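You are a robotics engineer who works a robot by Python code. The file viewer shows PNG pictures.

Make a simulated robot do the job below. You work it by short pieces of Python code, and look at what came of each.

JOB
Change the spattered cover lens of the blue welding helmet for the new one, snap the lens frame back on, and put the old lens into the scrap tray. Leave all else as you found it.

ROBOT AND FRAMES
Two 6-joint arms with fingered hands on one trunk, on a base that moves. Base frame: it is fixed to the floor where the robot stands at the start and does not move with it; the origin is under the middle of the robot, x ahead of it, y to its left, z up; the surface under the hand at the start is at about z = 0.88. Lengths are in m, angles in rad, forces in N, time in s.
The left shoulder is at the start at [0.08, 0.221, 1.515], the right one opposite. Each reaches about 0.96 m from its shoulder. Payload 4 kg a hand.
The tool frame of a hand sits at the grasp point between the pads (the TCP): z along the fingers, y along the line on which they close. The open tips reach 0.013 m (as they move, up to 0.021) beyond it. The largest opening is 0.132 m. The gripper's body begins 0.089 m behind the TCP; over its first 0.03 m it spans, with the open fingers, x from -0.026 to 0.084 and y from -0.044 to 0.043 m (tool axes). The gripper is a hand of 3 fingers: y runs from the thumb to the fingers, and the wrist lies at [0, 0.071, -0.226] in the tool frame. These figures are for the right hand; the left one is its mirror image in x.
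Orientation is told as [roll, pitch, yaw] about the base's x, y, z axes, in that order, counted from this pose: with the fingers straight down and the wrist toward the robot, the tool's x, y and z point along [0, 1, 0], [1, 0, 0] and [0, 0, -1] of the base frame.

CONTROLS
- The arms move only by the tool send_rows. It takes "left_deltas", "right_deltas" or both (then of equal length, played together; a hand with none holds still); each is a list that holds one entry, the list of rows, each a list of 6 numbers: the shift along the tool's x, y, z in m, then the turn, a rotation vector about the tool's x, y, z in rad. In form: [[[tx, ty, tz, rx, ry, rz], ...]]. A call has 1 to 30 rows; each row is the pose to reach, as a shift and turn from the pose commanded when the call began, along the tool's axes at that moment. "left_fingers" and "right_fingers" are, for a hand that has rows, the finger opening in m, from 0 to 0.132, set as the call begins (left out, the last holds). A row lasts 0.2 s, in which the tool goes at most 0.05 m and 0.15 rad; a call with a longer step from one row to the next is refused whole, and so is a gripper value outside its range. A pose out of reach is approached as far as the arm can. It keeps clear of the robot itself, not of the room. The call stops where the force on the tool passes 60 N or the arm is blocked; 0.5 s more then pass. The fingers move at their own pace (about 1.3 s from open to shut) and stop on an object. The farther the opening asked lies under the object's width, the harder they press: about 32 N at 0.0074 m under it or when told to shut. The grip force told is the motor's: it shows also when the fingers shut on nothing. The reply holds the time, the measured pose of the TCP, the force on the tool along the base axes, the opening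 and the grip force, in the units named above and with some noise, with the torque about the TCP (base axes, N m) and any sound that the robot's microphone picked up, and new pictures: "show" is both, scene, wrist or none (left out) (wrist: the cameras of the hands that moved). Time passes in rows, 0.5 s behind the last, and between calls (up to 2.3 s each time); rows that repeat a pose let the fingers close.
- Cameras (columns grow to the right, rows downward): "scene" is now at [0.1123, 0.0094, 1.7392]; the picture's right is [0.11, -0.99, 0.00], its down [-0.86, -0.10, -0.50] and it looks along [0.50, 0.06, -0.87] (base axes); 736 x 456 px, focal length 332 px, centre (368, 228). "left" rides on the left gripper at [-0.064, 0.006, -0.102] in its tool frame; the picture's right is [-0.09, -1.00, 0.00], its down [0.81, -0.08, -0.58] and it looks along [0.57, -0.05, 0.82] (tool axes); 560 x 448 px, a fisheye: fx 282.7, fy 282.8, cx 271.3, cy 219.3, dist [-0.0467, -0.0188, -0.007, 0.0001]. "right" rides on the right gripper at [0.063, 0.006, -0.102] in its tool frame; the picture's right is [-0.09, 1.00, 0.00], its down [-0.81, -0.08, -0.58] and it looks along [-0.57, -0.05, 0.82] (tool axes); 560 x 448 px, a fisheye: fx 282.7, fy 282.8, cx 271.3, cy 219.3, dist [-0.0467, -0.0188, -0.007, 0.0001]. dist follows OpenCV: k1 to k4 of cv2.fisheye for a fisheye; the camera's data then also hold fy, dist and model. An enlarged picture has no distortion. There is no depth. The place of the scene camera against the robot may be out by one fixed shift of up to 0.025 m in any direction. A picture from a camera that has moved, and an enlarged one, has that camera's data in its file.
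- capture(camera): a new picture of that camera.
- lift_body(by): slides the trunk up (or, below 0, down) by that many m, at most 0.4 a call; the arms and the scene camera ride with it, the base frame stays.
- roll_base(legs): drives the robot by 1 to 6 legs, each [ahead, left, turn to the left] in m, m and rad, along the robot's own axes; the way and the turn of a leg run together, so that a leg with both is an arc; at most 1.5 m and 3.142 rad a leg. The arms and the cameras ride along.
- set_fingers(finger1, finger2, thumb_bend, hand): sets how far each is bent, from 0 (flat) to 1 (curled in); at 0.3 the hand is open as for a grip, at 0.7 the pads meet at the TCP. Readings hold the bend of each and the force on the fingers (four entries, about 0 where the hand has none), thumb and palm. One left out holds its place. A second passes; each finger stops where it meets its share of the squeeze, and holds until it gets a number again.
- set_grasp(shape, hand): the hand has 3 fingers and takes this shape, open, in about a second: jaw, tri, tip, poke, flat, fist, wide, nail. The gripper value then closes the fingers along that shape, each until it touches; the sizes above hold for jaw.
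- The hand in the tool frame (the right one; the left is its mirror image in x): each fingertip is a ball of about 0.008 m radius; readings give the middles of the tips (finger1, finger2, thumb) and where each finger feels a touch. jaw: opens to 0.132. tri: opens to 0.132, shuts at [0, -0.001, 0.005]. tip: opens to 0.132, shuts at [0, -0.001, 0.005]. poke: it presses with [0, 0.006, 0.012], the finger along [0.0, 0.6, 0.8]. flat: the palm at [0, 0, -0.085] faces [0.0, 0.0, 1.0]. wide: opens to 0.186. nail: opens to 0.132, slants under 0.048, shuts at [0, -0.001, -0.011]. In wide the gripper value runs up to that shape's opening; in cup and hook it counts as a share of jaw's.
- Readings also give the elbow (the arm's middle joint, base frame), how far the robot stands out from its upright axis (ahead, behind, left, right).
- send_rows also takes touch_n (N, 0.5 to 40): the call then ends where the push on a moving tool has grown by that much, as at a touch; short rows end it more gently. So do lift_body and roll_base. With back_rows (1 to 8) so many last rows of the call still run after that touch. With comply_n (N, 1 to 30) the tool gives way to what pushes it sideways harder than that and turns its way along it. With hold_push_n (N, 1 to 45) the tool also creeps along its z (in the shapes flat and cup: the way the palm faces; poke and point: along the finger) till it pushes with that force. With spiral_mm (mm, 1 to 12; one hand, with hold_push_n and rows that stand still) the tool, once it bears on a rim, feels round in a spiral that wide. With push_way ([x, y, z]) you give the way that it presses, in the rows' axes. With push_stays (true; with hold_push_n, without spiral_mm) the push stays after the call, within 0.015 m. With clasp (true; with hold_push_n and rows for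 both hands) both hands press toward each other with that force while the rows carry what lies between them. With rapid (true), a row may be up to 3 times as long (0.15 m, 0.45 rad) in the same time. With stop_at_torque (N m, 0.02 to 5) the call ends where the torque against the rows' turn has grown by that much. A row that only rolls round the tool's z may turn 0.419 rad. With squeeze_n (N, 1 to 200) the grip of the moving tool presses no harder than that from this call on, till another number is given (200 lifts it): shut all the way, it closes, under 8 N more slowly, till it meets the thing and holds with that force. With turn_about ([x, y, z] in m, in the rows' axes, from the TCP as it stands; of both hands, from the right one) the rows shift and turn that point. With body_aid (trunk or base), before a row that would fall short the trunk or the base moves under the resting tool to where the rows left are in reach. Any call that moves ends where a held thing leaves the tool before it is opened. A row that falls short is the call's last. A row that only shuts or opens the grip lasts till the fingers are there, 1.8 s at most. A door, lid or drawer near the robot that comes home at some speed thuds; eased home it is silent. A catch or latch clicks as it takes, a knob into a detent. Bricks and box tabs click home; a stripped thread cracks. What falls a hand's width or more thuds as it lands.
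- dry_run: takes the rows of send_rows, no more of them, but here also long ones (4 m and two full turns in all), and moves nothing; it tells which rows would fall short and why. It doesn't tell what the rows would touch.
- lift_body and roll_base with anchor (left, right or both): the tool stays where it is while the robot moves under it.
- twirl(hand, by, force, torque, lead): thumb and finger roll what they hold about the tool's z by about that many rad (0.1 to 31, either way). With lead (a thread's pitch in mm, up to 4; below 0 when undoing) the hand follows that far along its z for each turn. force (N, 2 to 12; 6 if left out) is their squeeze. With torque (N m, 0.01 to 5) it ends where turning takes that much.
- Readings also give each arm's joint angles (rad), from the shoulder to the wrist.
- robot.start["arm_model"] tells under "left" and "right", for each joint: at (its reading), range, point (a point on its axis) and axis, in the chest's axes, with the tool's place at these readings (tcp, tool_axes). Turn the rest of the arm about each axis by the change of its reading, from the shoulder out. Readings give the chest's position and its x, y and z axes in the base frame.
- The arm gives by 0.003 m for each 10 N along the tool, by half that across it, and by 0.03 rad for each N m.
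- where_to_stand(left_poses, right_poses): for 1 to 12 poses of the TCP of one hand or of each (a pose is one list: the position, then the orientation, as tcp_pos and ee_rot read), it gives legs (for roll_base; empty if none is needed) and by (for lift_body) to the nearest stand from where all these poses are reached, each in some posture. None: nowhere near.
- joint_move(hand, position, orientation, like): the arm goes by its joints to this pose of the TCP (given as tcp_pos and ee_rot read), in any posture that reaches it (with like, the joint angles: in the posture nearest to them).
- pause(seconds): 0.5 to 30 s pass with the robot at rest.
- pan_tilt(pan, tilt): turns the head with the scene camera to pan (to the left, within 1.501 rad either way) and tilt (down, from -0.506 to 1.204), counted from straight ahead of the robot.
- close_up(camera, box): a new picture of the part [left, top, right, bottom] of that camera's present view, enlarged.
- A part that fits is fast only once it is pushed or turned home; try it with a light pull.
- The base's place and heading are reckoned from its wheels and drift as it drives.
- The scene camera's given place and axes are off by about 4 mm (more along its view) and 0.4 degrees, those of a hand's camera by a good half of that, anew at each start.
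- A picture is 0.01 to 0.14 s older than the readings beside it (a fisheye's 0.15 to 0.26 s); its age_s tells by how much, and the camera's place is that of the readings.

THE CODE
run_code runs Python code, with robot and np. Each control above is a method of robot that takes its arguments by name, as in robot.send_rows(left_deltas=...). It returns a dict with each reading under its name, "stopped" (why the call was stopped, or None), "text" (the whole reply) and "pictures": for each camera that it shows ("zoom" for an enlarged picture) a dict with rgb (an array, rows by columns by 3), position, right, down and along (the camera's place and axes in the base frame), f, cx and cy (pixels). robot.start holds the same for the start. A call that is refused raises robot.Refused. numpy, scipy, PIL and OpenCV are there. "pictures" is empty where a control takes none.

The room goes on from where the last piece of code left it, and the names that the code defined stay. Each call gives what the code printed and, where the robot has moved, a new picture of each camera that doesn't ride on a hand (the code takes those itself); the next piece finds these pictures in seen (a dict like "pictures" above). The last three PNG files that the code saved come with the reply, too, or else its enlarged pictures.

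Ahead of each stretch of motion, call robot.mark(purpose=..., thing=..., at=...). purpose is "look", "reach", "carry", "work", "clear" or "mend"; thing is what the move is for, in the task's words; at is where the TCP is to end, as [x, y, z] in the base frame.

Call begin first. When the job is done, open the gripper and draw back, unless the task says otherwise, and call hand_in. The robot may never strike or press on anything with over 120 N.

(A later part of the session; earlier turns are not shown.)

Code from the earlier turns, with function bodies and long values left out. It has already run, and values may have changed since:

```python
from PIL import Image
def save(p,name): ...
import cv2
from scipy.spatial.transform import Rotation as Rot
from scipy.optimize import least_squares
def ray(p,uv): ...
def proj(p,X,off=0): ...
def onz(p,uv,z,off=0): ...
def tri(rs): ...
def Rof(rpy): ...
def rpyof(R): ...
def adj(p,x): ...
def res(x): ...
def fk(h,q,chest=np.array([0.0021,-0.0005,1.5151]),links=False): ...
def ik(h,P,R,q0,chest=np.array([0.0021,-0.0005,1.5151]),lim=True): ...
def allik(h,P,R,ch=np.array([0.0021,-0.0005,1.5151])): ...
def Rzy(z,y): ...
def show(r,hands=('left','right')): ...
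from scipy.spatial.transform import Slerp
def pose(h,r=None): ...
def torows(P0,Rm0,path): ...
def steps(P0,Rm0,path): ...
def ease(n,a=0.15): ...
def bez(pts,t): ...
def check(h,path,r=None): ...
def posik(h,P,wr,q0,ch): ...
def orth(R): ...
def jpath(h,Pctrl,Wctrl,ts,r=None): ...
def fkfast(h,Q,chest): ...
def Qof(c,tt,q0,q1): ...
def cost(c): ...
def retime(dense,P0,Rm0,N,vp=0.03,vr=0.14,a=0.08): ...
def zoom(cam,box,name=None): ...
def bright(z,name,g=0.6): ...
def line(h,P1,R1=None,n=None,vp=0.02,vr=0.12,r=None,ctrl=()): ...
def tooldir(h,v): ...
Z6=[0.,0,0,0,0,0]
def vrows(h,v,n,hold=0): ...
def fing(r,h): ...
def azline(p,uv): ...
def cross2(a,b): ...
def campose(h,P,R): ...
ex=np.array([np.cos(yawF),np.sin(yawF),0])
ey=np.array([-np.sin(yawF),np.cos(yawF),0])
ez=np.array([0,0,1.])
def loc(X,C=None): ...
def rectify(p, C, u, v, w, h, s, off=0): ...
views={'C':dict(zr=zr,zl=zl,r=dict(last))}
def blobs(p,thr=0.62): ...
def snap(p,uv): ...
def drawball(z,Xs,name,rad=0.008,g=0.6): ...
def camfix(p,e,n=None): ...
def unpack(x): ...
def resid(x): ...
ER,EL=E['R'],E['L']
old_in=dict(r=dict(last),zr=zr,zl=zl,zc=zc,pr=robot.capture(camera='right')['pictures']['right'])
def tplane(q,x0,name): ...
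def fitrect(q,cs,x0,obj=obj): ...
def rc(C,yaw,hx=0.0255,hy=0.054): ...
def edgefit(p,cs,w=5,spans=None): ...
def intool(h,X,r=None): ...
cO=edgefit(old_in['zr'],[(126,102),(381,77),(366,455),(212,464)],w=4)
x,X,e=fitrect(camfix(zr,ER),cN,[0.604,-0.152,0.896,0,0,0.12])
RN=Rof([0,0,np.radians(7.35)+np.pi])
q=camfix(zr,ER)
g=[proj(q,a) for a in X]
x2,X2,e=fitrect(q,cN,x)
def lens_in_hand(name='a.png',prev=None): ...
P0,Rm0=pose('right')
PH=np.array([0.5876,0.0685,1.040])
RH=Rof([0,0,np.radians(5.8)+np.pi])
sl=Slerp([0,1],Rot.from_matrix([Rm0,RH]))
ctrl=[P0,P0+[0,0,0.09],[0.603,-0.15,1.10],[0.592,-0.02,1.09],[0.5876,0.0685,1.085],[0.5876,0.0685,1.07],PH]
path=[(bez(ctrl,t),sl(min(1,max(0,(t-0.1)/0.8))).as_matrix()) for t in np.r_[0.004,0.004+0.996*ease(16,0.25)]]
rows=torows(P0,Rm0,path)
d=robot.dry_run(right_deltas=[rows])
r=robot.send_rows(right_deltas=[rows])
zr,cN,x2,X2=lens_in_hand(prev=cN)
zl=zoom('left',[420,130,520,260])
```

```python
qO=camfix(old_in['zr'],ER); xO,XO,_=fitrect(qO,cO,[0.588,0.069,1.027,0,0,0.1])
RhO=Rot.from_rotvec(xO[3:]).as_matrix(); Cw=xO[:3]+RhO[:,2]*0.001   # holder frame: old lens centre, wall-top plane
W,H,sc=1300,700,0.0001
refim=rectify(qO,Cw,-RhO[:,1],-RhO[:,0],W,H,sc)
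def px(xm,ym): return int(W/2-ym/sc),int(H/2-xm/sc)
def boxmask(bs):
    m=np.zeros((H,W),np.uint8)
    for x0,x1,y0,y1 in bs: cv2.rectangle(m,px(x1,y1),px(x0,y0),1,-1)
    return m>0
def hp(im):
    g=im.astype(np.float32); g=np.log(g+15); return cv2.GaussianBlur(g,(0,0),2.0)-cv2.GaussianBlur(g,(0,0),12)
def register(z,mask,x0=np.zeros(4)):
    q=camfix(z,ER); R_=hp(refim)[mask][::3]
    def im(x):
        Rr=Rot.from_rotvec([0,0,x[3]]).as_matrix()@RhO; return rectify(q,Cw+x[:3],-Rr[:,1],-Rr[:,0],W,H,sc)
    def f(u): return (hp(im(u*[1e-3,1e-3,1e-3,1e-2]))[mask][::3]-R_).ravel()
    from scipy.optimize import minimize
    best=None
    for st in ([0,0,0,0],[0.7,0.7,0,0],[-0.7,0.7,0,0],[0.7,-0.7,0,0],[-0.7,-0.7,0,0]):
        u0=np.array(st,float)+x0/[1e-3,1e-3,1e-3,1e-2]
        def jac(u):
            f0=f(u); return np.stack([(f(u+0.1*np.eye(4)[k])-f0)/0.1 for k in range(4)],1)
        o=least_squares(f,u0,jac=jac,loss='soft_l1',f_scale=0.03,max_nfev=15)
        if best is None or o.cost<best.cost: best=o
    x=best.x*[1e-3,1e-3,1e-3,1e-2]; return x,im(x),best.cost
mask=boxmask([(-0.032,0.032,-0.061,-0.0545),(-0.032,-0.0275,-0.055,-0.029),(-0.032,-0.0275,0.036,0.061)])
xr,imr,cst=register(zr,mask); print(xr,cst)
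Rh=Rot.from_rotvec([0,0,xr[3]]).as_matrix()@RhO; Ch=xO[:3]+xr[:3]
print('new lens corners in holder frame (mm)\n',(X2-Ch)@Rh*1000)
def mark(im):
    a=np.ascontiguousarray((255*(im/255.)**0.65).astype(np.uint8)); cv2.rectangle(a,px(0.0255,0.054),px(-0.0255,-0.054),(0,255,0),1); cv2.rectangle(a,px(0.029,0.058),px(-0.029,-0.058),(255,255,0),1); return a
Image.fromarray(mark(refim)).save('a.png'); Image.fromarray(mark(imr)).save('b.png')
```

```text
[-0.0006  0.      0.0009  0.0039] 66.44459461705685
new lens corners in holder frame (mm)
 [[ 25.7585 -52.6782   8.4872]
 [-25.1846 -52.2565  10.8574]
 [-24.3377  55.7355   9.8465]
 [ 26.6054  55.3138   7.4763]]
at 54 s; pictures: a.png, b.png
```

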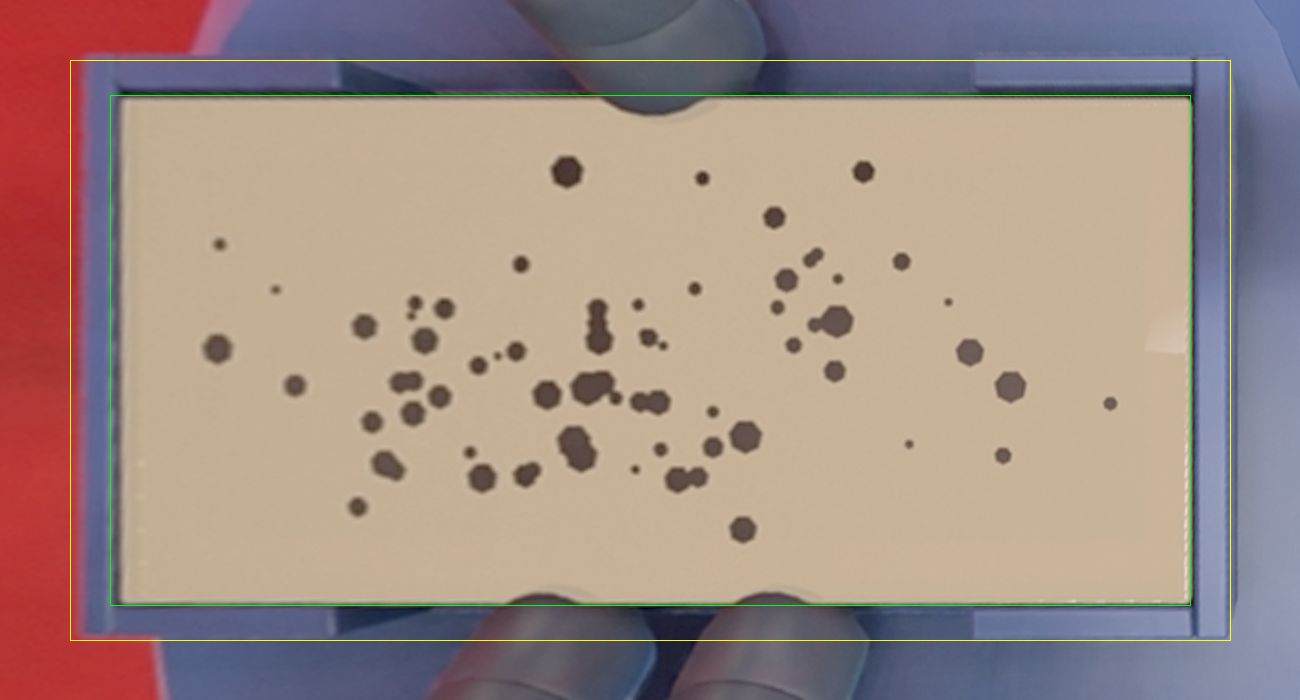

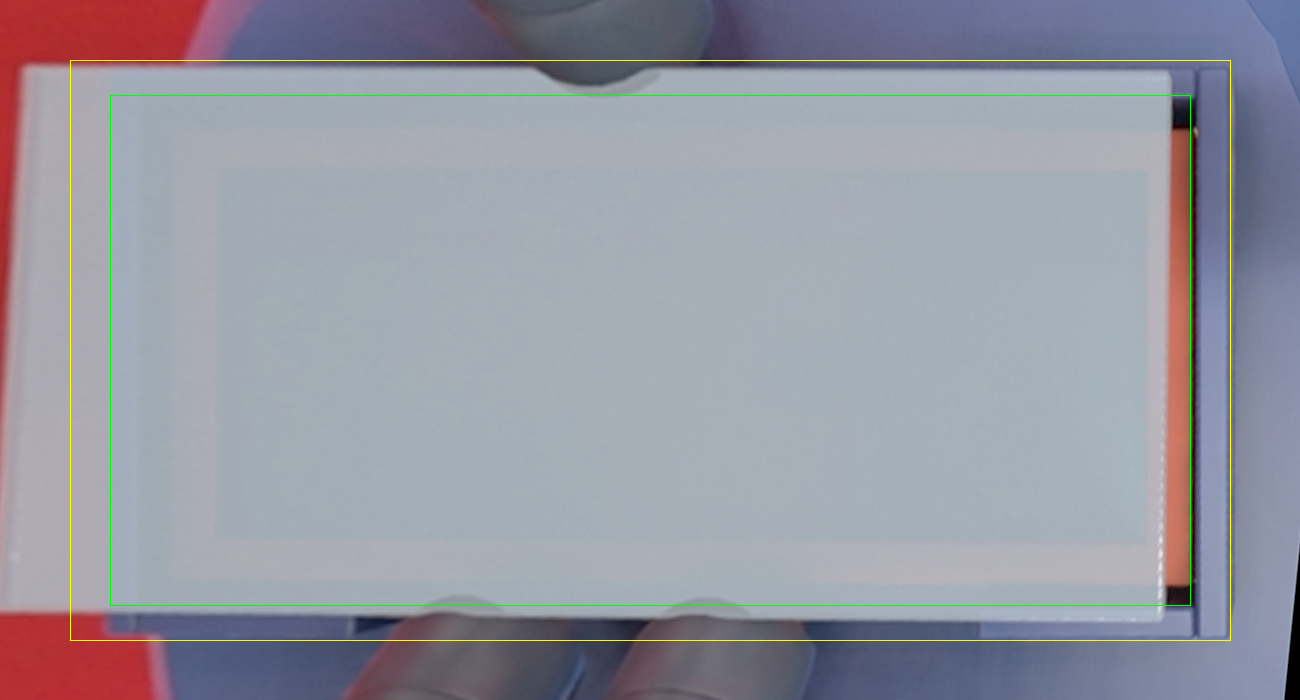

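```python
def unpx(uv,C,Rr): return C-Rr[:,1]*(uv[0]-W/2)*sc-Rr[:,0]*(uv[1]-H/2)*sc
refp=[(1231,56),(1229,637),(975,636),(335,635),(85,634)]; curp=[(1231,68),(1229,637),(980,637),(354,634),(105,633)]
def toplane(q,X,C,n):
    o=q['position']; d=X-o; return o+d*((C-o)@n)/(d@n)
Cw4=xO[:3]+RhO[:,2]*0.0004
HP=np.array([(toplane(qO,unpx(a,Cw,RhO),Cw4,RhO[:,2])-xO[:3])@RhO for a in refp]); print(HP*1000)
q=camfix(zr,ER); pix=[proj(q,unpx(a,Cw+xr[:3],Rh)) for a in curp]
def fitholder(q,pix,HPs):
    def f(x):
        Rr=Rot.from_rotvec(x[3:]).as_matrix()@RhO
        return np.r_[np.concatenate([proj(q,xO[:3]+x[:3]+Rr@a)-b for a,b in zip(HPs,pix)])/0.5,x[3:5]/0.003]
    o=least_squares(f,np.zeros(6),x_scale=0.001); print('holder',o.x,np.round(o.fun,1)); return xO[:3]+o.x[:3],Rot.from_rotvec(o.x[3:]).as_matrix()@RhO
Ch,Rh=fitholder(q,pix,HP)
Lh=(X2-Ch)@Rh*1000; print(Lh,Lh.mean(0),'yaw',np.arctan2(-(Lh[3]+Lh[2]-Lh[0]-Lh[1])[0],(Lh[3]+Lh[2]-Lh[0]-Lh[1])[1]))
```

```text
[[ 29.6    -58.071    0.4   ]
 [-28.8469 -57.8698   0.4   ]
 [-28.7464 -32.3181   0.4   ]
 [-28.6458  32.064    0.4   ]
 [-28.5452  57.2133   0.4   ]]
holder [-0.001   0.0001 -0.0013  0.0007  0.0001  0.0029] [-0.1 -0.4  0.3  0.2 -0.8  0.2  0.4  0.8  0.3 -0.9  0.2  0. ]
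[[ 26.2892 -52.6866  10.7842]
 [-24.6542 -52.3133  13.1557]
 [-23.9135  55.6787  12.0698]
 [ 27.0299  55.3054   9.6983]] [ 1.1879  1.4961 11.427 ] yaw -0.0068585910319590646
at 54 s; pictures: none, as the robot has not moved
```

```python
def relrows(h,dP,dRot,n,hold=0,lead=1.0):
    P,R=pose(h); rows=[]
    for i in range(n):
        t=(i+1)/n; u=min(1,t*lead); d=np.array([dP[0]*u,dP[1]*u,dP[2]*t])
        rows.append([float(a) for a in np.r_[R.T@d,R.T@(np.array(dRot)*u)]])
    return rows+[rows[-1]]*hold
dP=-0.0008*Rh[:,0]-0.0017*Rh[:,1]; dP[2]=-0.0072
robot.mark(purpose='carry',thing='new cover lens',at=[0.5878,0.0682,1.0307])
r=robot.send_rows(right_deltas=[relrows('right',dP,-0.04*ey+0.004*ez,3,lead=1.5)],touch_n=3); last=r; show(r,['right']); fing(r,'right')
zr,cN,x2,X2=lens_in_hand(prev=cN)
q=camfix(zr,ER); im=rectify(q,Ch+Rh[:,2]*0.0004,-Rh[:,1],-Rh[:,0],W,H,sc); Image.fromarray(mark(im)).save('b.png')
zl=zoom('left',[420,130,520,260]); bright(zl,'c.png',0.75)
print([px(a[0],a[1]) for a in HP])
```

```text
t 55.2 stopped None
right pos [0.5889, 0.0681, 1.0329] rot [0.006, 0.036, -3.034] F [-0.1, 0.4, -0.2] M [0.0, 0.02, -0.01] w 0.0467 ff 5.8 q [-0.784, 0.565, 0.0, 1.225, -0.471, -1.216, -2.428]
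   right joints allow a turn about the tool's z of: [1.396, -0.349]
   trunk travel left (down, up): [-0.768, 0.072]
   robot x, y, heading: [0.0207, -0.1311, 0.002]
   chest position: [0.023, -0.125, 1.5149]
{'right_finger_force': 5.8, 'right_bend': [0.56, 0.56, 0.56], 'right_finger forces': [2.4, 2.5, 0.0, 0.0, 5.5, 0.1], 'right_fingertips': [[0.0117, 0.0311, 0.0055], [-0.0113, 0.0312, 0.0051], [-0.0003, -0.0315, 0.0044]], 'right_touch': [[0.0115, 0.0265, 0.0024], [-0.0121, 0.0258, 0.0024], [-0.0002, -0.0251, 0.0042]]}
lens [ 0.5881  0.0675  1.0328 -0.0017  0.0048  0.1082] [ 0.1  0.2  0.  -0.1  0.1 -0.  -0.3 -0.1]
[[122.0, 102.0], [381.2, 75.8], [365.5, 457.4], [212.2, 461.9]]
[[ 0.0545 -0.0246  0.0014]
 [ 0.0545  0.0264 -0.0007]
 [-0.0535  0.0264 -0.0012]
 [-0.0535 -0.0245  0.0009]] [0.0005 0.0009 0.0001]
[(1230, 54), (1228, 638), (973, 637), (329, 636), (77, 635)]
at 55 s; pictures: scene, a.png, b.png, c.png
```

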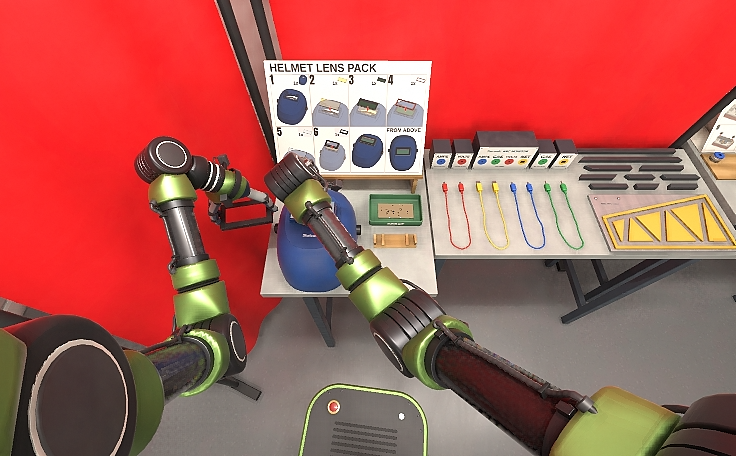

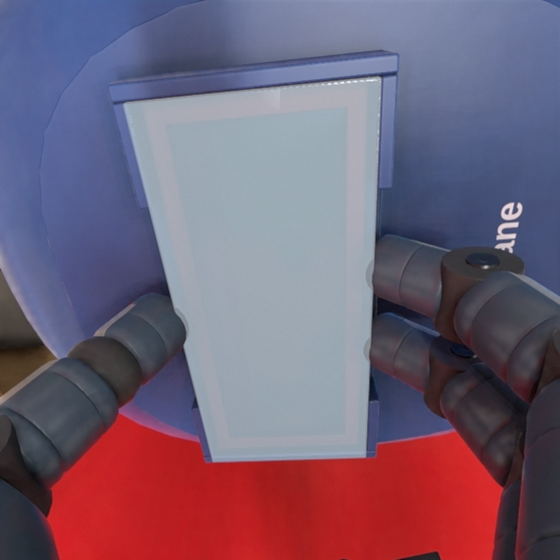

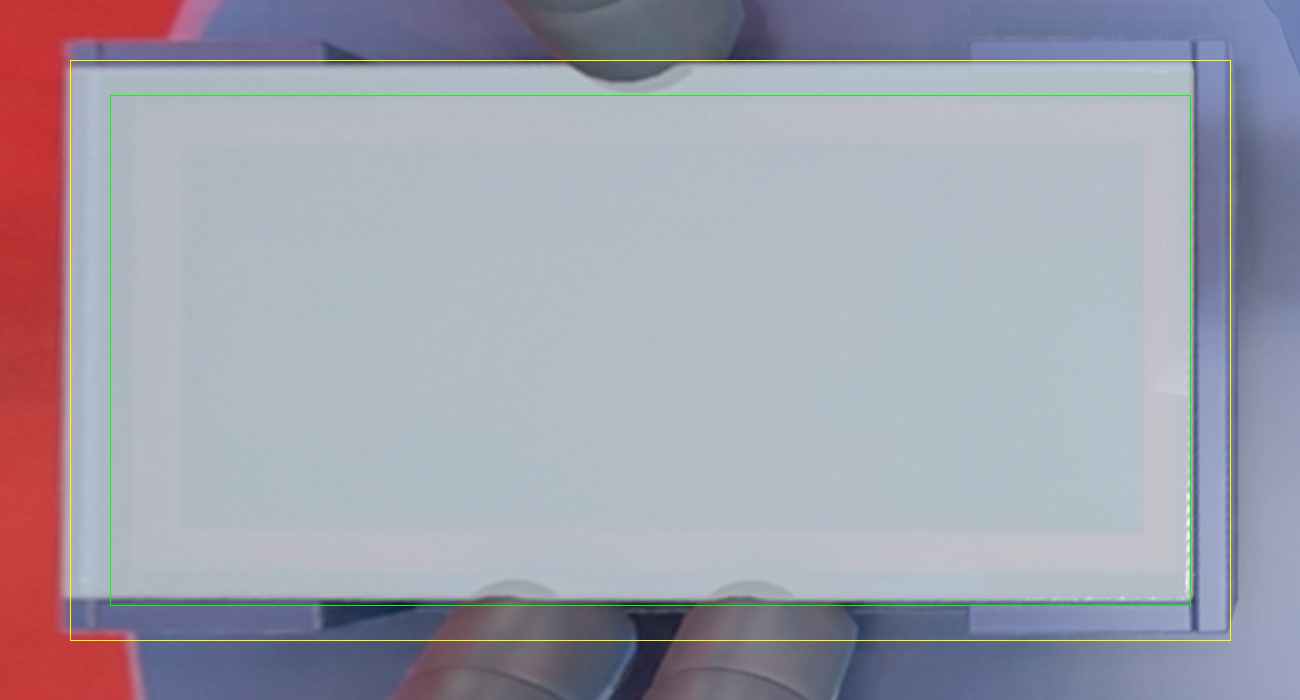

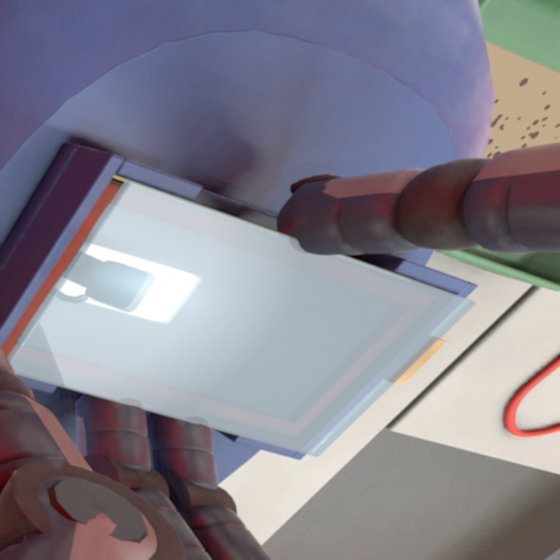

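```python
curp=[(1231,39),(1229,632),(969,632),(320,632),(63,631)]
pix=[proj(q,unpx(a,Ch+Rh[:,2]*0.0004,Rh)) for a in curp]
Ch2,Rh2=fitholder(q,pix,HP)
Lh=(X2-Ch2)@Rh2*1000; print(Lh,Lh.mean(0),'yaw',np.arctan2(-(Lh[3]+Lh[2]-Lh[0]-Lh[1])[0],(Lh[3]+Lh[2]-Lh[0]-Lh[1])[1]))
for a in [(66,41),(322,42),(970,40),(1196,200),(1100,604),(200,603),(100,603)]:
    print(a,(toplane(q,unpx(a,Ch+Rh[:,2]*0.0004,Rh),Ch2+Rh2[:,2]*0.0004,Rh2[:,2])-Ch2)@Rh2*1000)
```

```text
holder [-0.0002  0.      0.0001 -0.0011 -0.0003  0.0044] [ 0.3  0.7  0.4 -0.3 -0.3 -0.9 -0.5  1.  -0.2 -0.3 -0.4 -0.1]
[[ 26.0303 -54.7054   4.3876]
 [-24.9676 -54.6063   4.8417]
 [-24.7664  53.389    3.8479]
 [ 26.2314  53.2898   3.3938]] [ 0.6319 -0.6582  4.1178] yaw -0.0018627491812322151
(66, 41) [29.6635 56.8825  0.4   ]
(322, 42) [29.5104 31.5707  0.4   ]
(970, 40) [ 29.5701 -32.4036   0.4   ]
(1196, 200) [ 13.758  -54.6587   0.4   ]
(1100, 604) [-26.0389 -45.1353   0.4   ]
(200, 603) [-25.8328  43.7244   0.4   ]
(100, 603) [-25.8208  53.6143   0.4   ]
at 55 s; pictures: none, as the robot has not moved
```

```python
Ch,Rh=Ch2,Rh2
dP=-0.0002*Rh[:,0]+0.0005*Rh[:,1]; dP[2]=-0.0046
r=robot.send_rows(right_deltas=[relrows('right',dP,[0,0,0],4,lead=4)],touch_n=2.5); last=r; show(r,['right']); fing(r,'right')
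zr,cN,x2,X2=lens_in_hand(prev=cN)
q=camfix(zr,ER); im=rectify(q,Ch+Rh[:,2]*0.0004,-Rh[:,1],-Rh[:,0],W,H,sc); Image.fromarray(mark(im)).save('b.png')
zl=zoom('left',[420,130,520,260]); bright(zl,'c.png',0.75)
```

```text
t 56.8 stopped stopped in row 4 (right hand): the force on the tool changed by as much as was asked; the commanded pose now lies on the row's line, as far along as the tool got
right pos [0.5881, 0.0685, 1.03] rot [0.004, 0.036, -3.034] F [-0.9, 0.1, 0.5] M [0.0, -0.03, -0.01] w 0.0449 ff 5.8 q [-0.785, 0.565, 0.0, 1.22, -0.471, -1.211, -2.424]
   right joints allow a turn about the tool's z of: [1.396, -0.349]
   trunk travel left (down, up): [-0.768, 0.072]
   robot x, y, heading: [0.0207, -0.1311, 0.002]
   chest position: [0.0228, -0.1251, 1.5149]
   stopped in row 4 (right hand): the force on the tool changed by as much as was asked; the commanded pose now lies on the row's line, as far along as the tool got
{'right_finger_force': 5.8, 'right_bend': [0.56, 0.57, 0.57], 'right_finger forces': [2.3, 2.5, 0.0, 0.1, 3.8, 0.1], 'right_fingertips': [[0.0124, 0.0299, 0.005], [-0.0122, 0.03, 0.0047], [0.0004, -0.0302, 0.0041]], 'right_touch': [[0.012, 0.0258, 0.0068], [-0.0113, 0.0268, 0.0074], [-0.0001, -0.0247, 0.0066]]}
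lens [ 0.5869  0.0686  1.0339 -0.0398  0.1629  0.1265] [ 0.3  2.2  0.5 -1.6 -0.3  0.5 -1.3 -1. ]
[[119.2, 103.8], [384.2, 80.2], [373.5, 471.7], [220.3, 459.5]]
[[ 0.0533 -0.0252 -0.0001]
 [ 0.0542  0.0248 -0.0103]
 [-0.0537  0.0272 -0.0077]
 [-0.0546 -0.0227  0.0025]] [-0.0002  0.001  -0.0039]
at 57 s; pictures: scene, a.png, b.png, c.png
```

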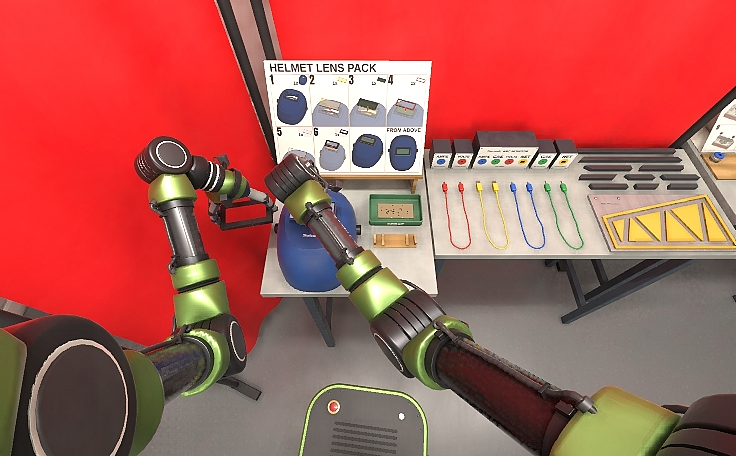

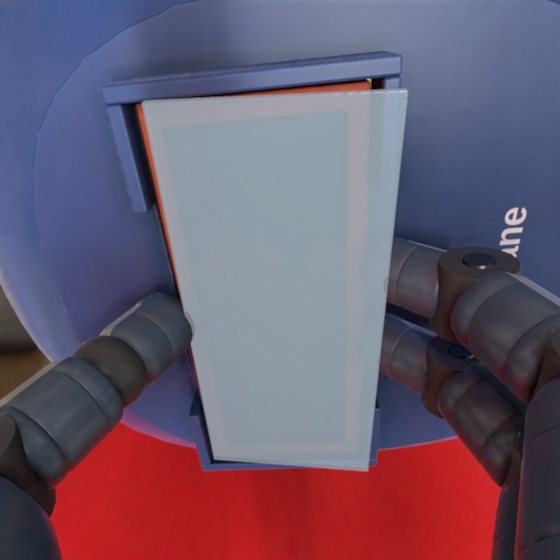

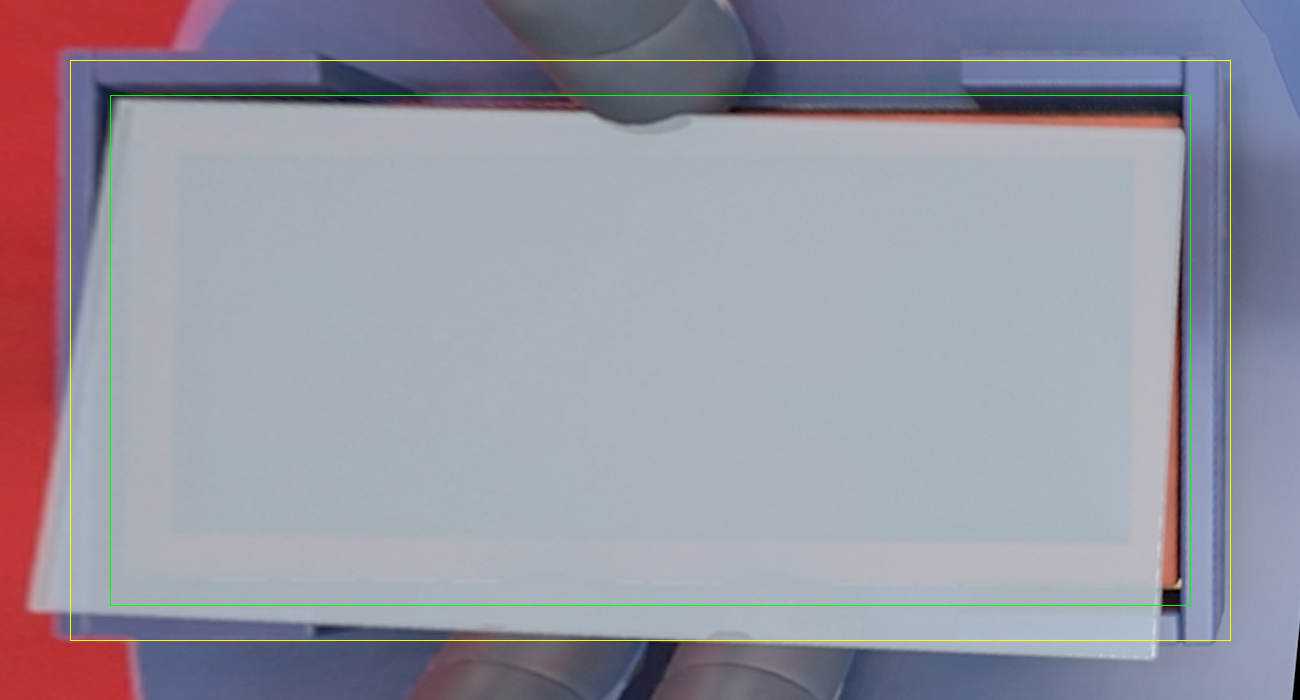

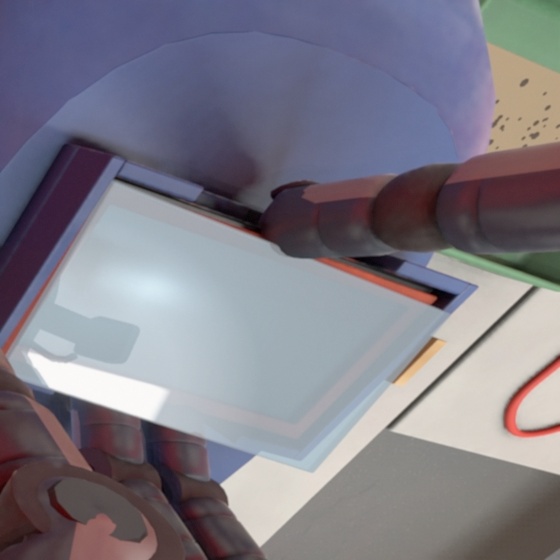

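```python
cN=edgefit(zr,[(141,101),(408,90),(367,472),(214,460)],w=3); print(np.round(cN,1))
x2,X2,e=fitrect(q,cN,[0.587,0.068,1.033,0,0.2,0.08]); print(x2,np.round(e,1))
pix=[proj(q,unpx(a,Ch+Rh[:,2]*0.0004,Rh)) for a in [(1221,53),(1217,644),(961,643),(312,637),(55,636)]]
Ch2,Rh2=fitholder(q,pix,HP)
Lh=(X2-Ch2)@Rh2*1000; print(Lh,Lh.mean(0))
P,R=pose('right'); print('tips',np.array([(P+R@np.array(t)-Ch2)@Rh2*1000 for t in last['right_fingertips']]))
print('touch',np.array([(P+R@np.array(t)-Ch2)@Rh2*1000 for t in last['right_touch']]))
za=zoom('right',[175,75,245,145]); bright(za,'a.png',0.7)
zb=zoom('left',[455,165,520,225]); bright(zb,'b.png',0.7)
zc=zoom('left',[415,130,475,220]); bright(zc,'c.png',0.7)
```

```text
[[140.1  99.9]
 [408.2  87.7]
 [367.6 471.3]
 [213.7 459. ]]
[ 0.5853  0.0691  1.0328 -0.0262  0.1094  0.0716] [ 0.   0.1  0.  -0.1  0.1  0.  -0.2 -0.1]
holder [-0.0004  0.001   0.0011 -0.0011 -0.0015  0.0008] [ 0.6 -0.8 -0.2 -0.5 -1.2  1.3  0.9  0.8  0.3 -0.6 -0.4 -0.5]
[[ 21.7648 -54.6019   1.8829]
 [-28.8627 -52.7368   7.7457]
 [-25.2616  55.1549   4.5186]
 [ 25.3659  53.2898  -1.3442]] [-1.7484  0.2765  3.2008]
tips [[-28.8066 -13.1596  -5.371 ]
 [-28.9418  11.4421  -5.3574]
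 [ 31.2246  -1.0652  -2.7631]]
touch [[-24.6536 -12.7745  -7.0486]
 [-25.6594  10.5157  -7.9473]
 [ 25.8035  -0.6017  -5.4365]]
at 57 s; pictures: a.png, b.png, c.png
```

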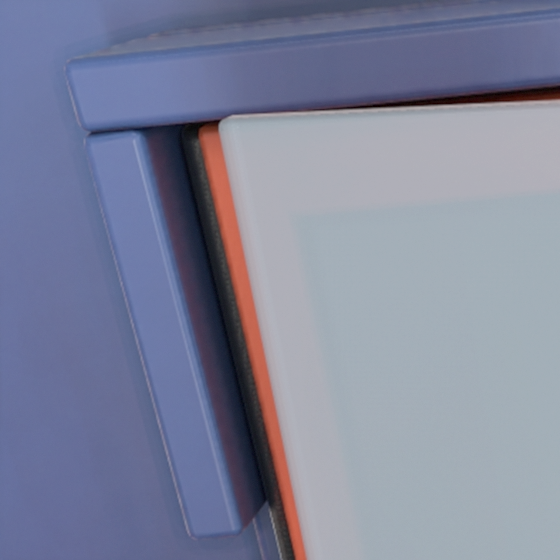

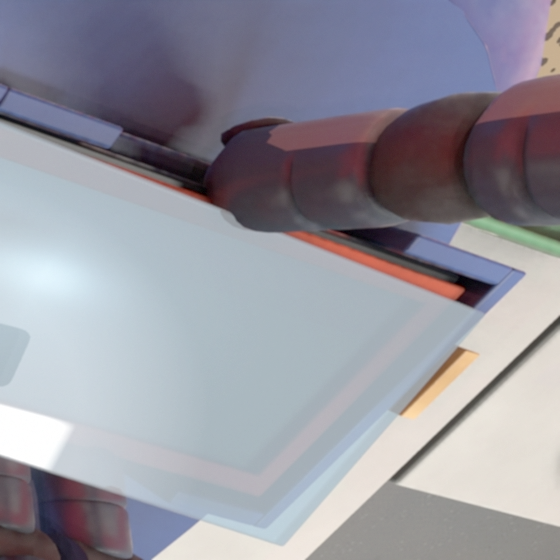

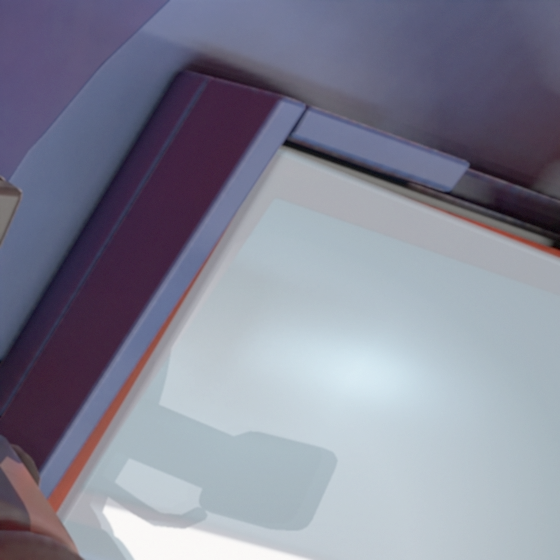

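```python
Ch,Rh=Ch2,Rh2
robot.mark(purpose='mend',thing='new cover lens',at=[0.5875,0.0685,1.033])
rows=[Z6,Z6]+relrows('right',[-0.0005,0,0.003],0.034*ey,2)
r=robot.send_rows(right_deltas=[rows],right_fingers=0.061); last=r; show(r,['right']); fing(r,'right')
zr=zoom('right',[140,60,410,330]); bright(zr,'a.png',0.9)
q=camfix(zr,ER); im=rectify(q,Ch+Rh[:,2]*0.0004,-Rh[:,1],-Rh[:,0],W,H,sc); Image.fromarray(mark(im)).save('b.png')
zl=zoom('left',[420,130,520,260]); bright(zl,'c.png',0.75)
```

```text
t 59.0 stopped None
right pos [0.5869, 0.068, 1.0323] rot [0.007, 0.002, -3.036] F [0.8, -0.4, -0.5] M [0.02, 0.01, -0.01] w 0.0601 ff 0.2 q [-0.778, 0.585, 0.0, 1.201, -0.445, -1.237, -2.442]
   right joints allow a turn about the tool's z of: [1.396, -0.349]
   trunk travel left (down, up): [-0.768, 0.072]
   robot x, y, heading: [0.0207, -0.1311, 0.002]
   chest position: [0.0233, -0.1249, 1.5149]
{'right_finger_force': 0.2, 'right_bend': [0.52, 0.52, 0.52], 'right_finger forces': [0.0, 0.0, 0.1, 0.1, 0.0, 0.1], 'right_fingertips': [[0.0118, 0.038, 0.0054], [-0.0123, 0.0387, 0.0047], [0.0001, -0.039, 0.0037]]}
at 59 s; pictures: scene, a.png, b.png, c.png
```

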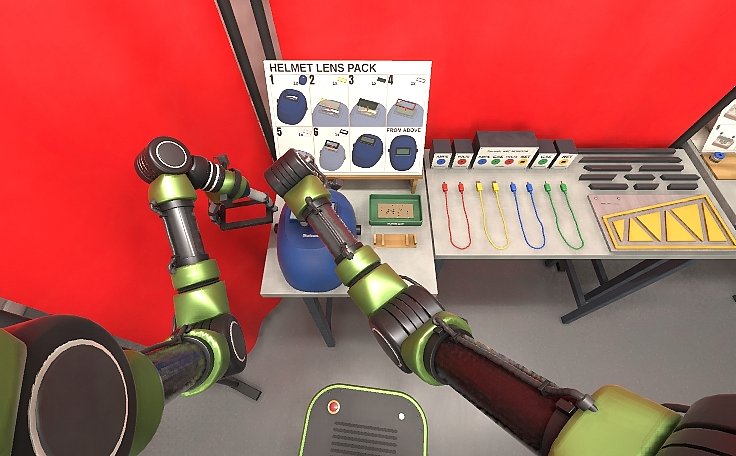

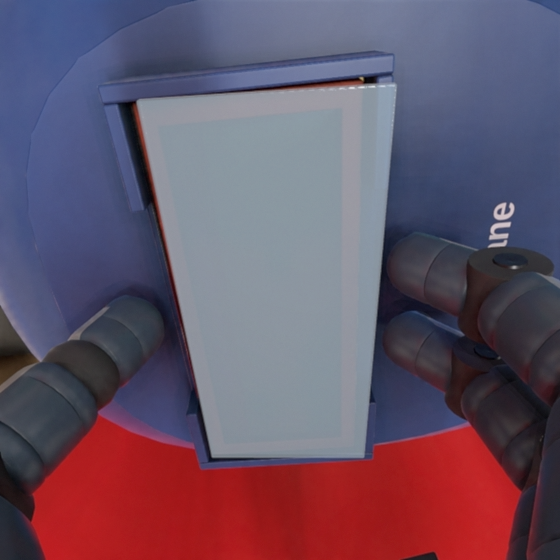

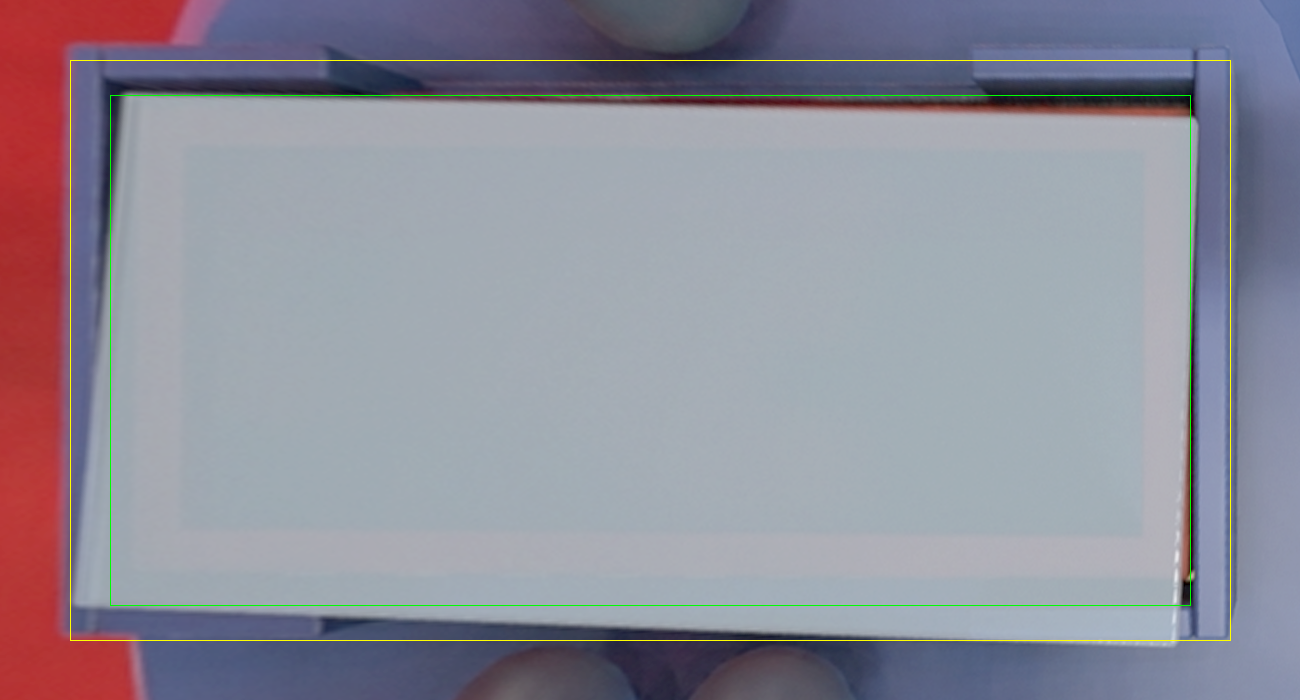

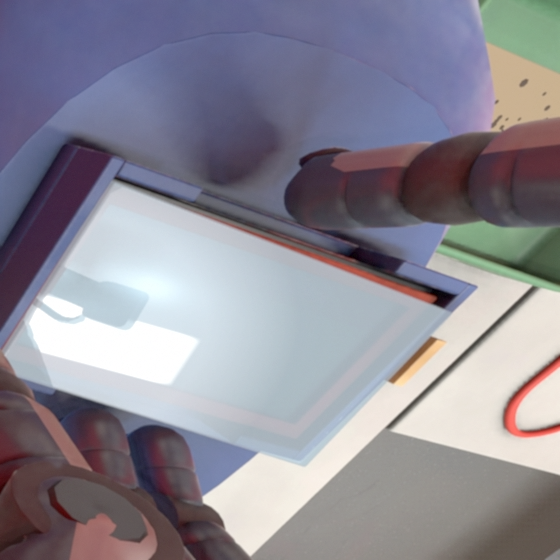

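```python
cN=edgefit(zr,[(136,98),(397,83),(366,459),(211,459)],w=3); print(np.round(cN,1))
x2,X2,e=fitrect(q,cN,[0.587,0.068,1.033,0,0.1,0.08]); print(x2,np.round(e,1))
pix=[proj(q,unpx(a,Ch+Rh[:,2]*0.0004,Rh)) for a in [(1232,47),(1229,637),(970,636),(321,635),(63,635)]]
Ch2,Rh2=fitholder(q,pix,HP)
Lh=(X2-Ch2)@Rh2*1000; print(Lh,Lh.mean(0))
# tips in the holder frame, by the camera's own pose (camera-in-tool averaged over readings)
def cam_in_tool(z,r):
    P,R=pose('right',r); return R.T@(z['position']-P),R.T@np.c_[z['right'],z['down'],z['along']]
cit=[cam_in_tool(a,b) for a,b in ((views['C']['zr'],views['C']['r']),(views['D']['zr'],views['D']['r']),(old_in['zr'],old_in['r']),(zr,last))]
for a in cit: print(a[0])
cp=np.mean([a[0] for a in cit],0); cR=orth(np.mean([a[1] for a in cit],0))
def toolfromcam(z):
    R=np.c_[z['right'],z['down'],z['along']]@cR.T; return z['position']-R@cp,R
P,R=toolfromcam(zr); print('tcp',(P-Ch2)@Rh2*1000,'yaw',np.arctan2((Rh2.T@R)[1,1],(Rh2.T@R)[0,1]))
print('tips',np.array([(P+R@np.array(t)-Ch2)@Rh2*1000 for t in last['right_fingertips']]))
```

```text
[[135.1  98.7]
 [396.9  81.4]
 [364.  457.5]
 [211.5 457.5]]
[ 0.5859  0.0687  1.0328 -0.0212  0.0526  0.076 ] [-0.  -0.  -0.   0.   0.2 -0.  -0.1 -0. ]
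holder [-0.      0.0009  0.0022  0.0002  0.0002  0.0003] [ 0.1  0.6  0.2 -0.2  0.1 -0.8 -0.   0.9 -0.6 -0.5  0.1  0.1]
[[ 22.1812 -54.8852   2.1591]
 [-28.7124 -53.3088   5.051 ]
 [-25.5437  54.6013   1.993 ]
 [ 25.3499  53.0249  -0.8989]] [-1.6813 -0.142   2.0761]
[ 0.0636  0.0074 -0.1011]
[ 0.0632  0.006  -0.1011]
[ 0.0635  0.0063 -0.1019]
[ 0.0629  0.0055 -0.1023]
tcp [ 0.078  -0.3276  2.3306] yaw 3.13970028923393
tips [[-37.9593 -12.1326  -2.7834]
 [-38.6107  11.9758  -2.4323]
 [ 39.0652  -0.5551  -1.4843]]
at 59 s; pictures: none, as the robot has not moved
```

```python
Ch,Rh=Ch2,Rh2
r=robot.send_rows(right_deltas=[relrows('right',[0,0,0.0028],0.022*ey,1)]); last=r; show(r,['right'])
r=robot.send_rows(right_deltas=[[Z6]],right_fingers=0.0,squeeze_n=3); last=r; show(r,['right']); fing(r,'right')
zr=zoom('right',[140,60,410,330]); bright(zr,'a.png',0.9)
q=camfix(zr,ER); im=rectify(q,Ch+Rh[:,2]*0.0004,-Rh[:,1],-Rh[:,0],W,H,sc); Image.fromarray(mark(im)).save('b.png')
zl=zoom('left',[420,130,520,260]); bright(zl,'c.png',0.75)
```

```text
t 59.6 stopped None
right pos [0.5881, 0.0683, 1.0352] rot [-0.001, -0.016, -3.034] F [0.2, 1.5, -0.2] M [0.01, 0.01, 0.03] w 0.0601 ff 0.0 q [-0.771, 0.595, 0.0, 1.196, -0.422, -1.25, -2.45]
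   right joints allow a turn about the tool's z of: [1.396, -0.349]
   trunk travel left (down, up): [-0.768, 0.072]
   robot x, y, heading: [0.0207, -0.1311, 0.002]
   chest position: [0.0233, -0.125, 1.5149]
t 60.8 stopped None
right pos [0.5881, 0.0683, 1.0355] rot [0.001, -0.016, -3.034] F [0.5, 0.4, 0.3] M [0.04, 0.02, 0.03] w 0.0477 ff 3.1 q [-0.771, 0.595, 0.0, 1.194, -0.424, -1.25, -2.45]
   right joints allow a turn about the tool's z of: [1.396, -0.349]
   trunk travel left (down, up): [-0.768, 0.072]
   robot x, y, heading: [0.0207, -0.1311, 0.002]
   chest position: [0.0231, -0.125, 1.5149]
{'right_finger_force': 3.1, 'right_bend': [0.55, 0.55, 0.55], 'right_finger forces': [1.4, 1.3, 0.0, 0.1, 2.8, 0.1], 'right_fingertips': [[0.0121, 0.0332, 0.0048], [-0.0117, 0.0321, 0.0051], [-0.0004, -0.0324, 0.0042]], 'right_touch': [[0.0123, 0.0256, 0.0063], [-0.0119, 0.0246, 0.0059], [0.0003, -0.0247, 0.0063]]}
at 61 s; pictures: scene, a.png, b.png, c.png
```

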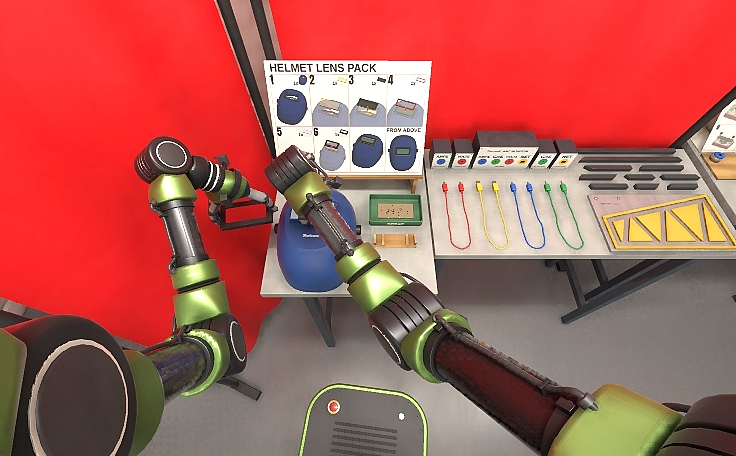

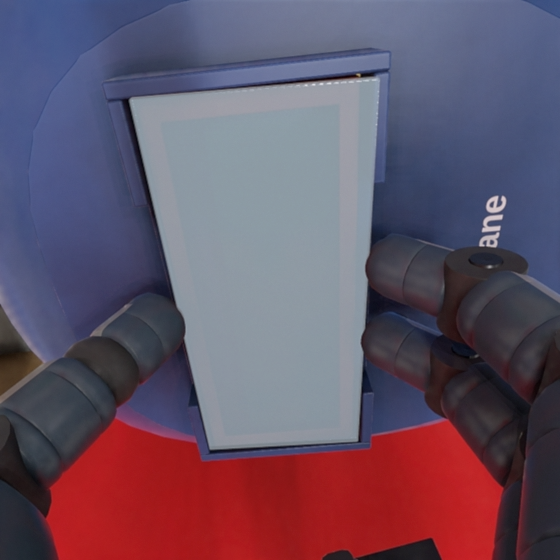

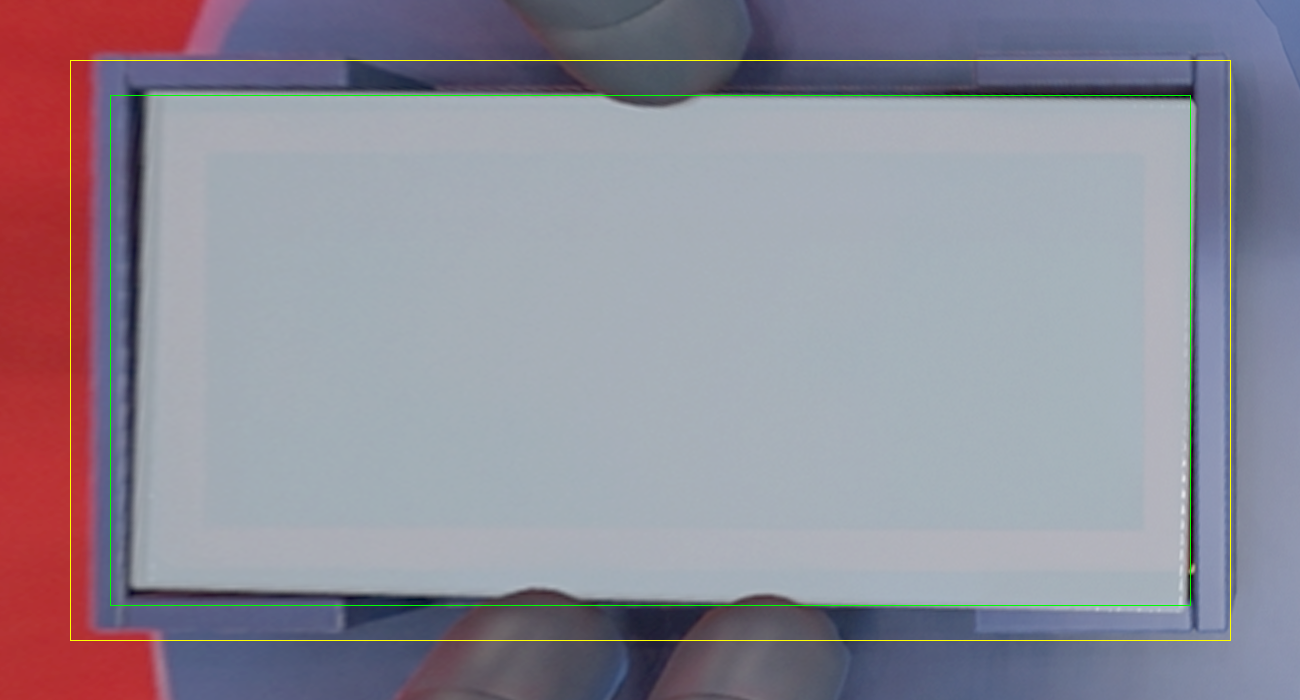

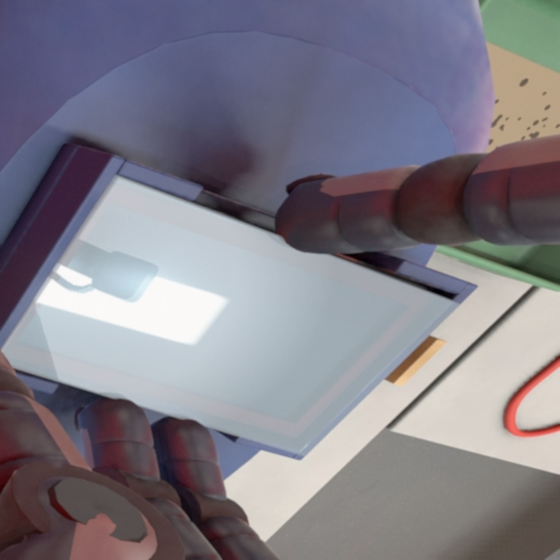

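```python
cN=edgefit(zr,[(129,97),(379,77),(359,442),(210,450)],w=3); print(np.round(cN,1))
x2,X2,e=fitrect(q,cN,[0.587,0.068,1.03,0,0.0,0.09]); print(x2,np.round(e,1))
pix=[proj(q,unpx(a,Ch+Rh[:,2]*0.0004,Rh)) for a in [(1231,55),(1228,631),(976,631),(344,630),(91,630)]]
Ch2,Rh2=fitholder(q,pix,HP)
Lh=(X2-Ch2)@Rh2*1000; print(Lh,Lh.mean(0),'yaw',np.arctan2(-(Lh[3]+Lh[2]-Lh[0]-Lh[1])[0],(Lh[3]+Lh[2]-Lh[0]-Lh[1])[1]))
za=zoom('right',[180,75,235,130]); bright(za,'a.png',0.6)
zb=zoom('right',[295,65,350,120]); bright(zb,'b.png',0.6)
zc=zoom('left',[465,170,520,245]); bright(zc,'c.png',0.6)
```

```text
[[127.9  97.4]
 [379.8  75.4]
 [357.6 440.9]
 [209.4 449.5]]
[ 0.5879  0.0689  1.0302 -0.0211  0.0066  0.0895] [-0.  -0.1 -0.   0.2  0.3 -0.1 -0.2 -0. ]
holder [0.0003 0.0011 0.0007 0.0006 0.     0.0007] [ 0.3  0.8  0.5 -0.7 -0.4 -0.5 -0.2  1.3 -0.6 -0.8  0.2  0. ]
[[ 24.6211 -54.6428   2.3095]
 [-26.3683 -53.7769   2.8846]
 [-24.5721  54.1588  -0.3825]
 [ 26.4173  53.2928  -0.9576]] [ 0.0245 -0.242   0.9635] yaw -0.01663934590770843
at 61 s; pictures: a.png, b.png, c.png
```

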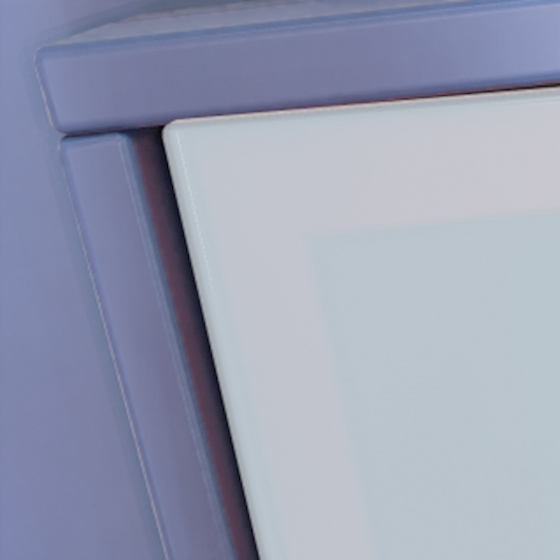

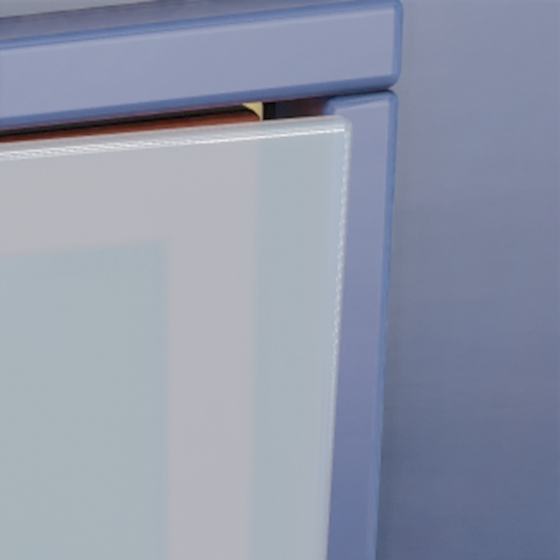

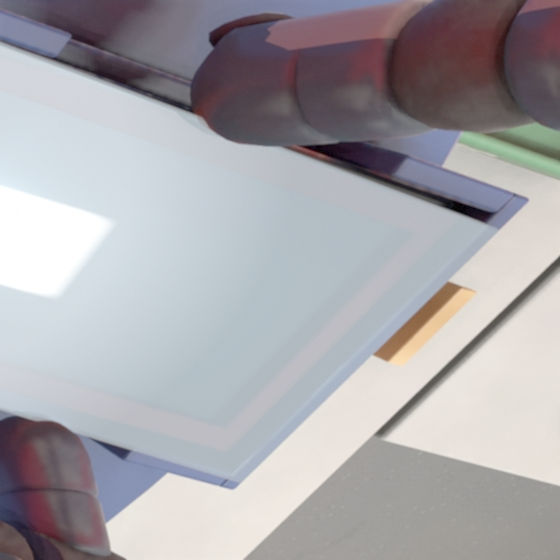

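```python
Ch,Rh=Ch2,Rh2
P,R=pose('right')
def row(dP,dR): return [float(a) for a in np.r_[R.T@np.array(dP),R.T@np.array(dR)]]
dP=0.0005*ex+0.0002*ey
rows=[row(dP,0.018*ez),row(dP,0.018*ez),row(dP-0.0012*ez,0.018*ez+0.02*ex)]
r=robot.send_rows(right_deltas=[rows]); last=r; show(r,['right']); fing(r,'right')
zr=zoom('right',[140,60,410,330]); bright(zr,'a.png',0.9)
q=camfix(zr,ER); im=rectify(q,Ch+Rh[:,2]*0.0004,-Rh[:,1],-Rh[:,0],W,H,sc); Image.fromarray(mark(im)).save('b.png')
zl=zoom('left',[420,130,520,260]); bright(zl,'c.png',0.75)
```

```text
t 61.7 stopped None
right pos [0.5886, 0.0685, 1.0352] rot [-0.015, -0.021, -3.018] F [-0.4, -0.8, -0.8] M [-0.01, 0.0, 0.0] w 0.0482 ff 2.9 q [-0.764, 0.59, 0.0, 1.203, -0.4, -1.239, -2.47]
   right joints allow a turn about the tool's z of: [1.396, -0.349]
   trunk travel left (down, up): [-0.768, 0.072]
   robot x, y, heading: [0.0207, -0.1311, 0.002]
   chest position: [0.0231, -0.1249, 1.5149]
{'right_finger_force': 2.9, 'right_bend': [0.55, 0.55, 0.55], 'right_finger forces': [1.4, 1.2, 0.0, 0.1, 2.6, 0.0], 'right_fingertips': [[0.0117, 0.0323, 0.0051], [-0.0117, 0.0321, 0.0051], [-0.0004, -0.0324, 0.0042]], 'right_touch': [[0.0115, 0.0255, 0.0052], [-0.0104, 0.0253, 0.0073], [-0.0001, -0.0251, 0.0049]]}
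at 63 s; pictures: scene, a.png, b.png, c.png
```

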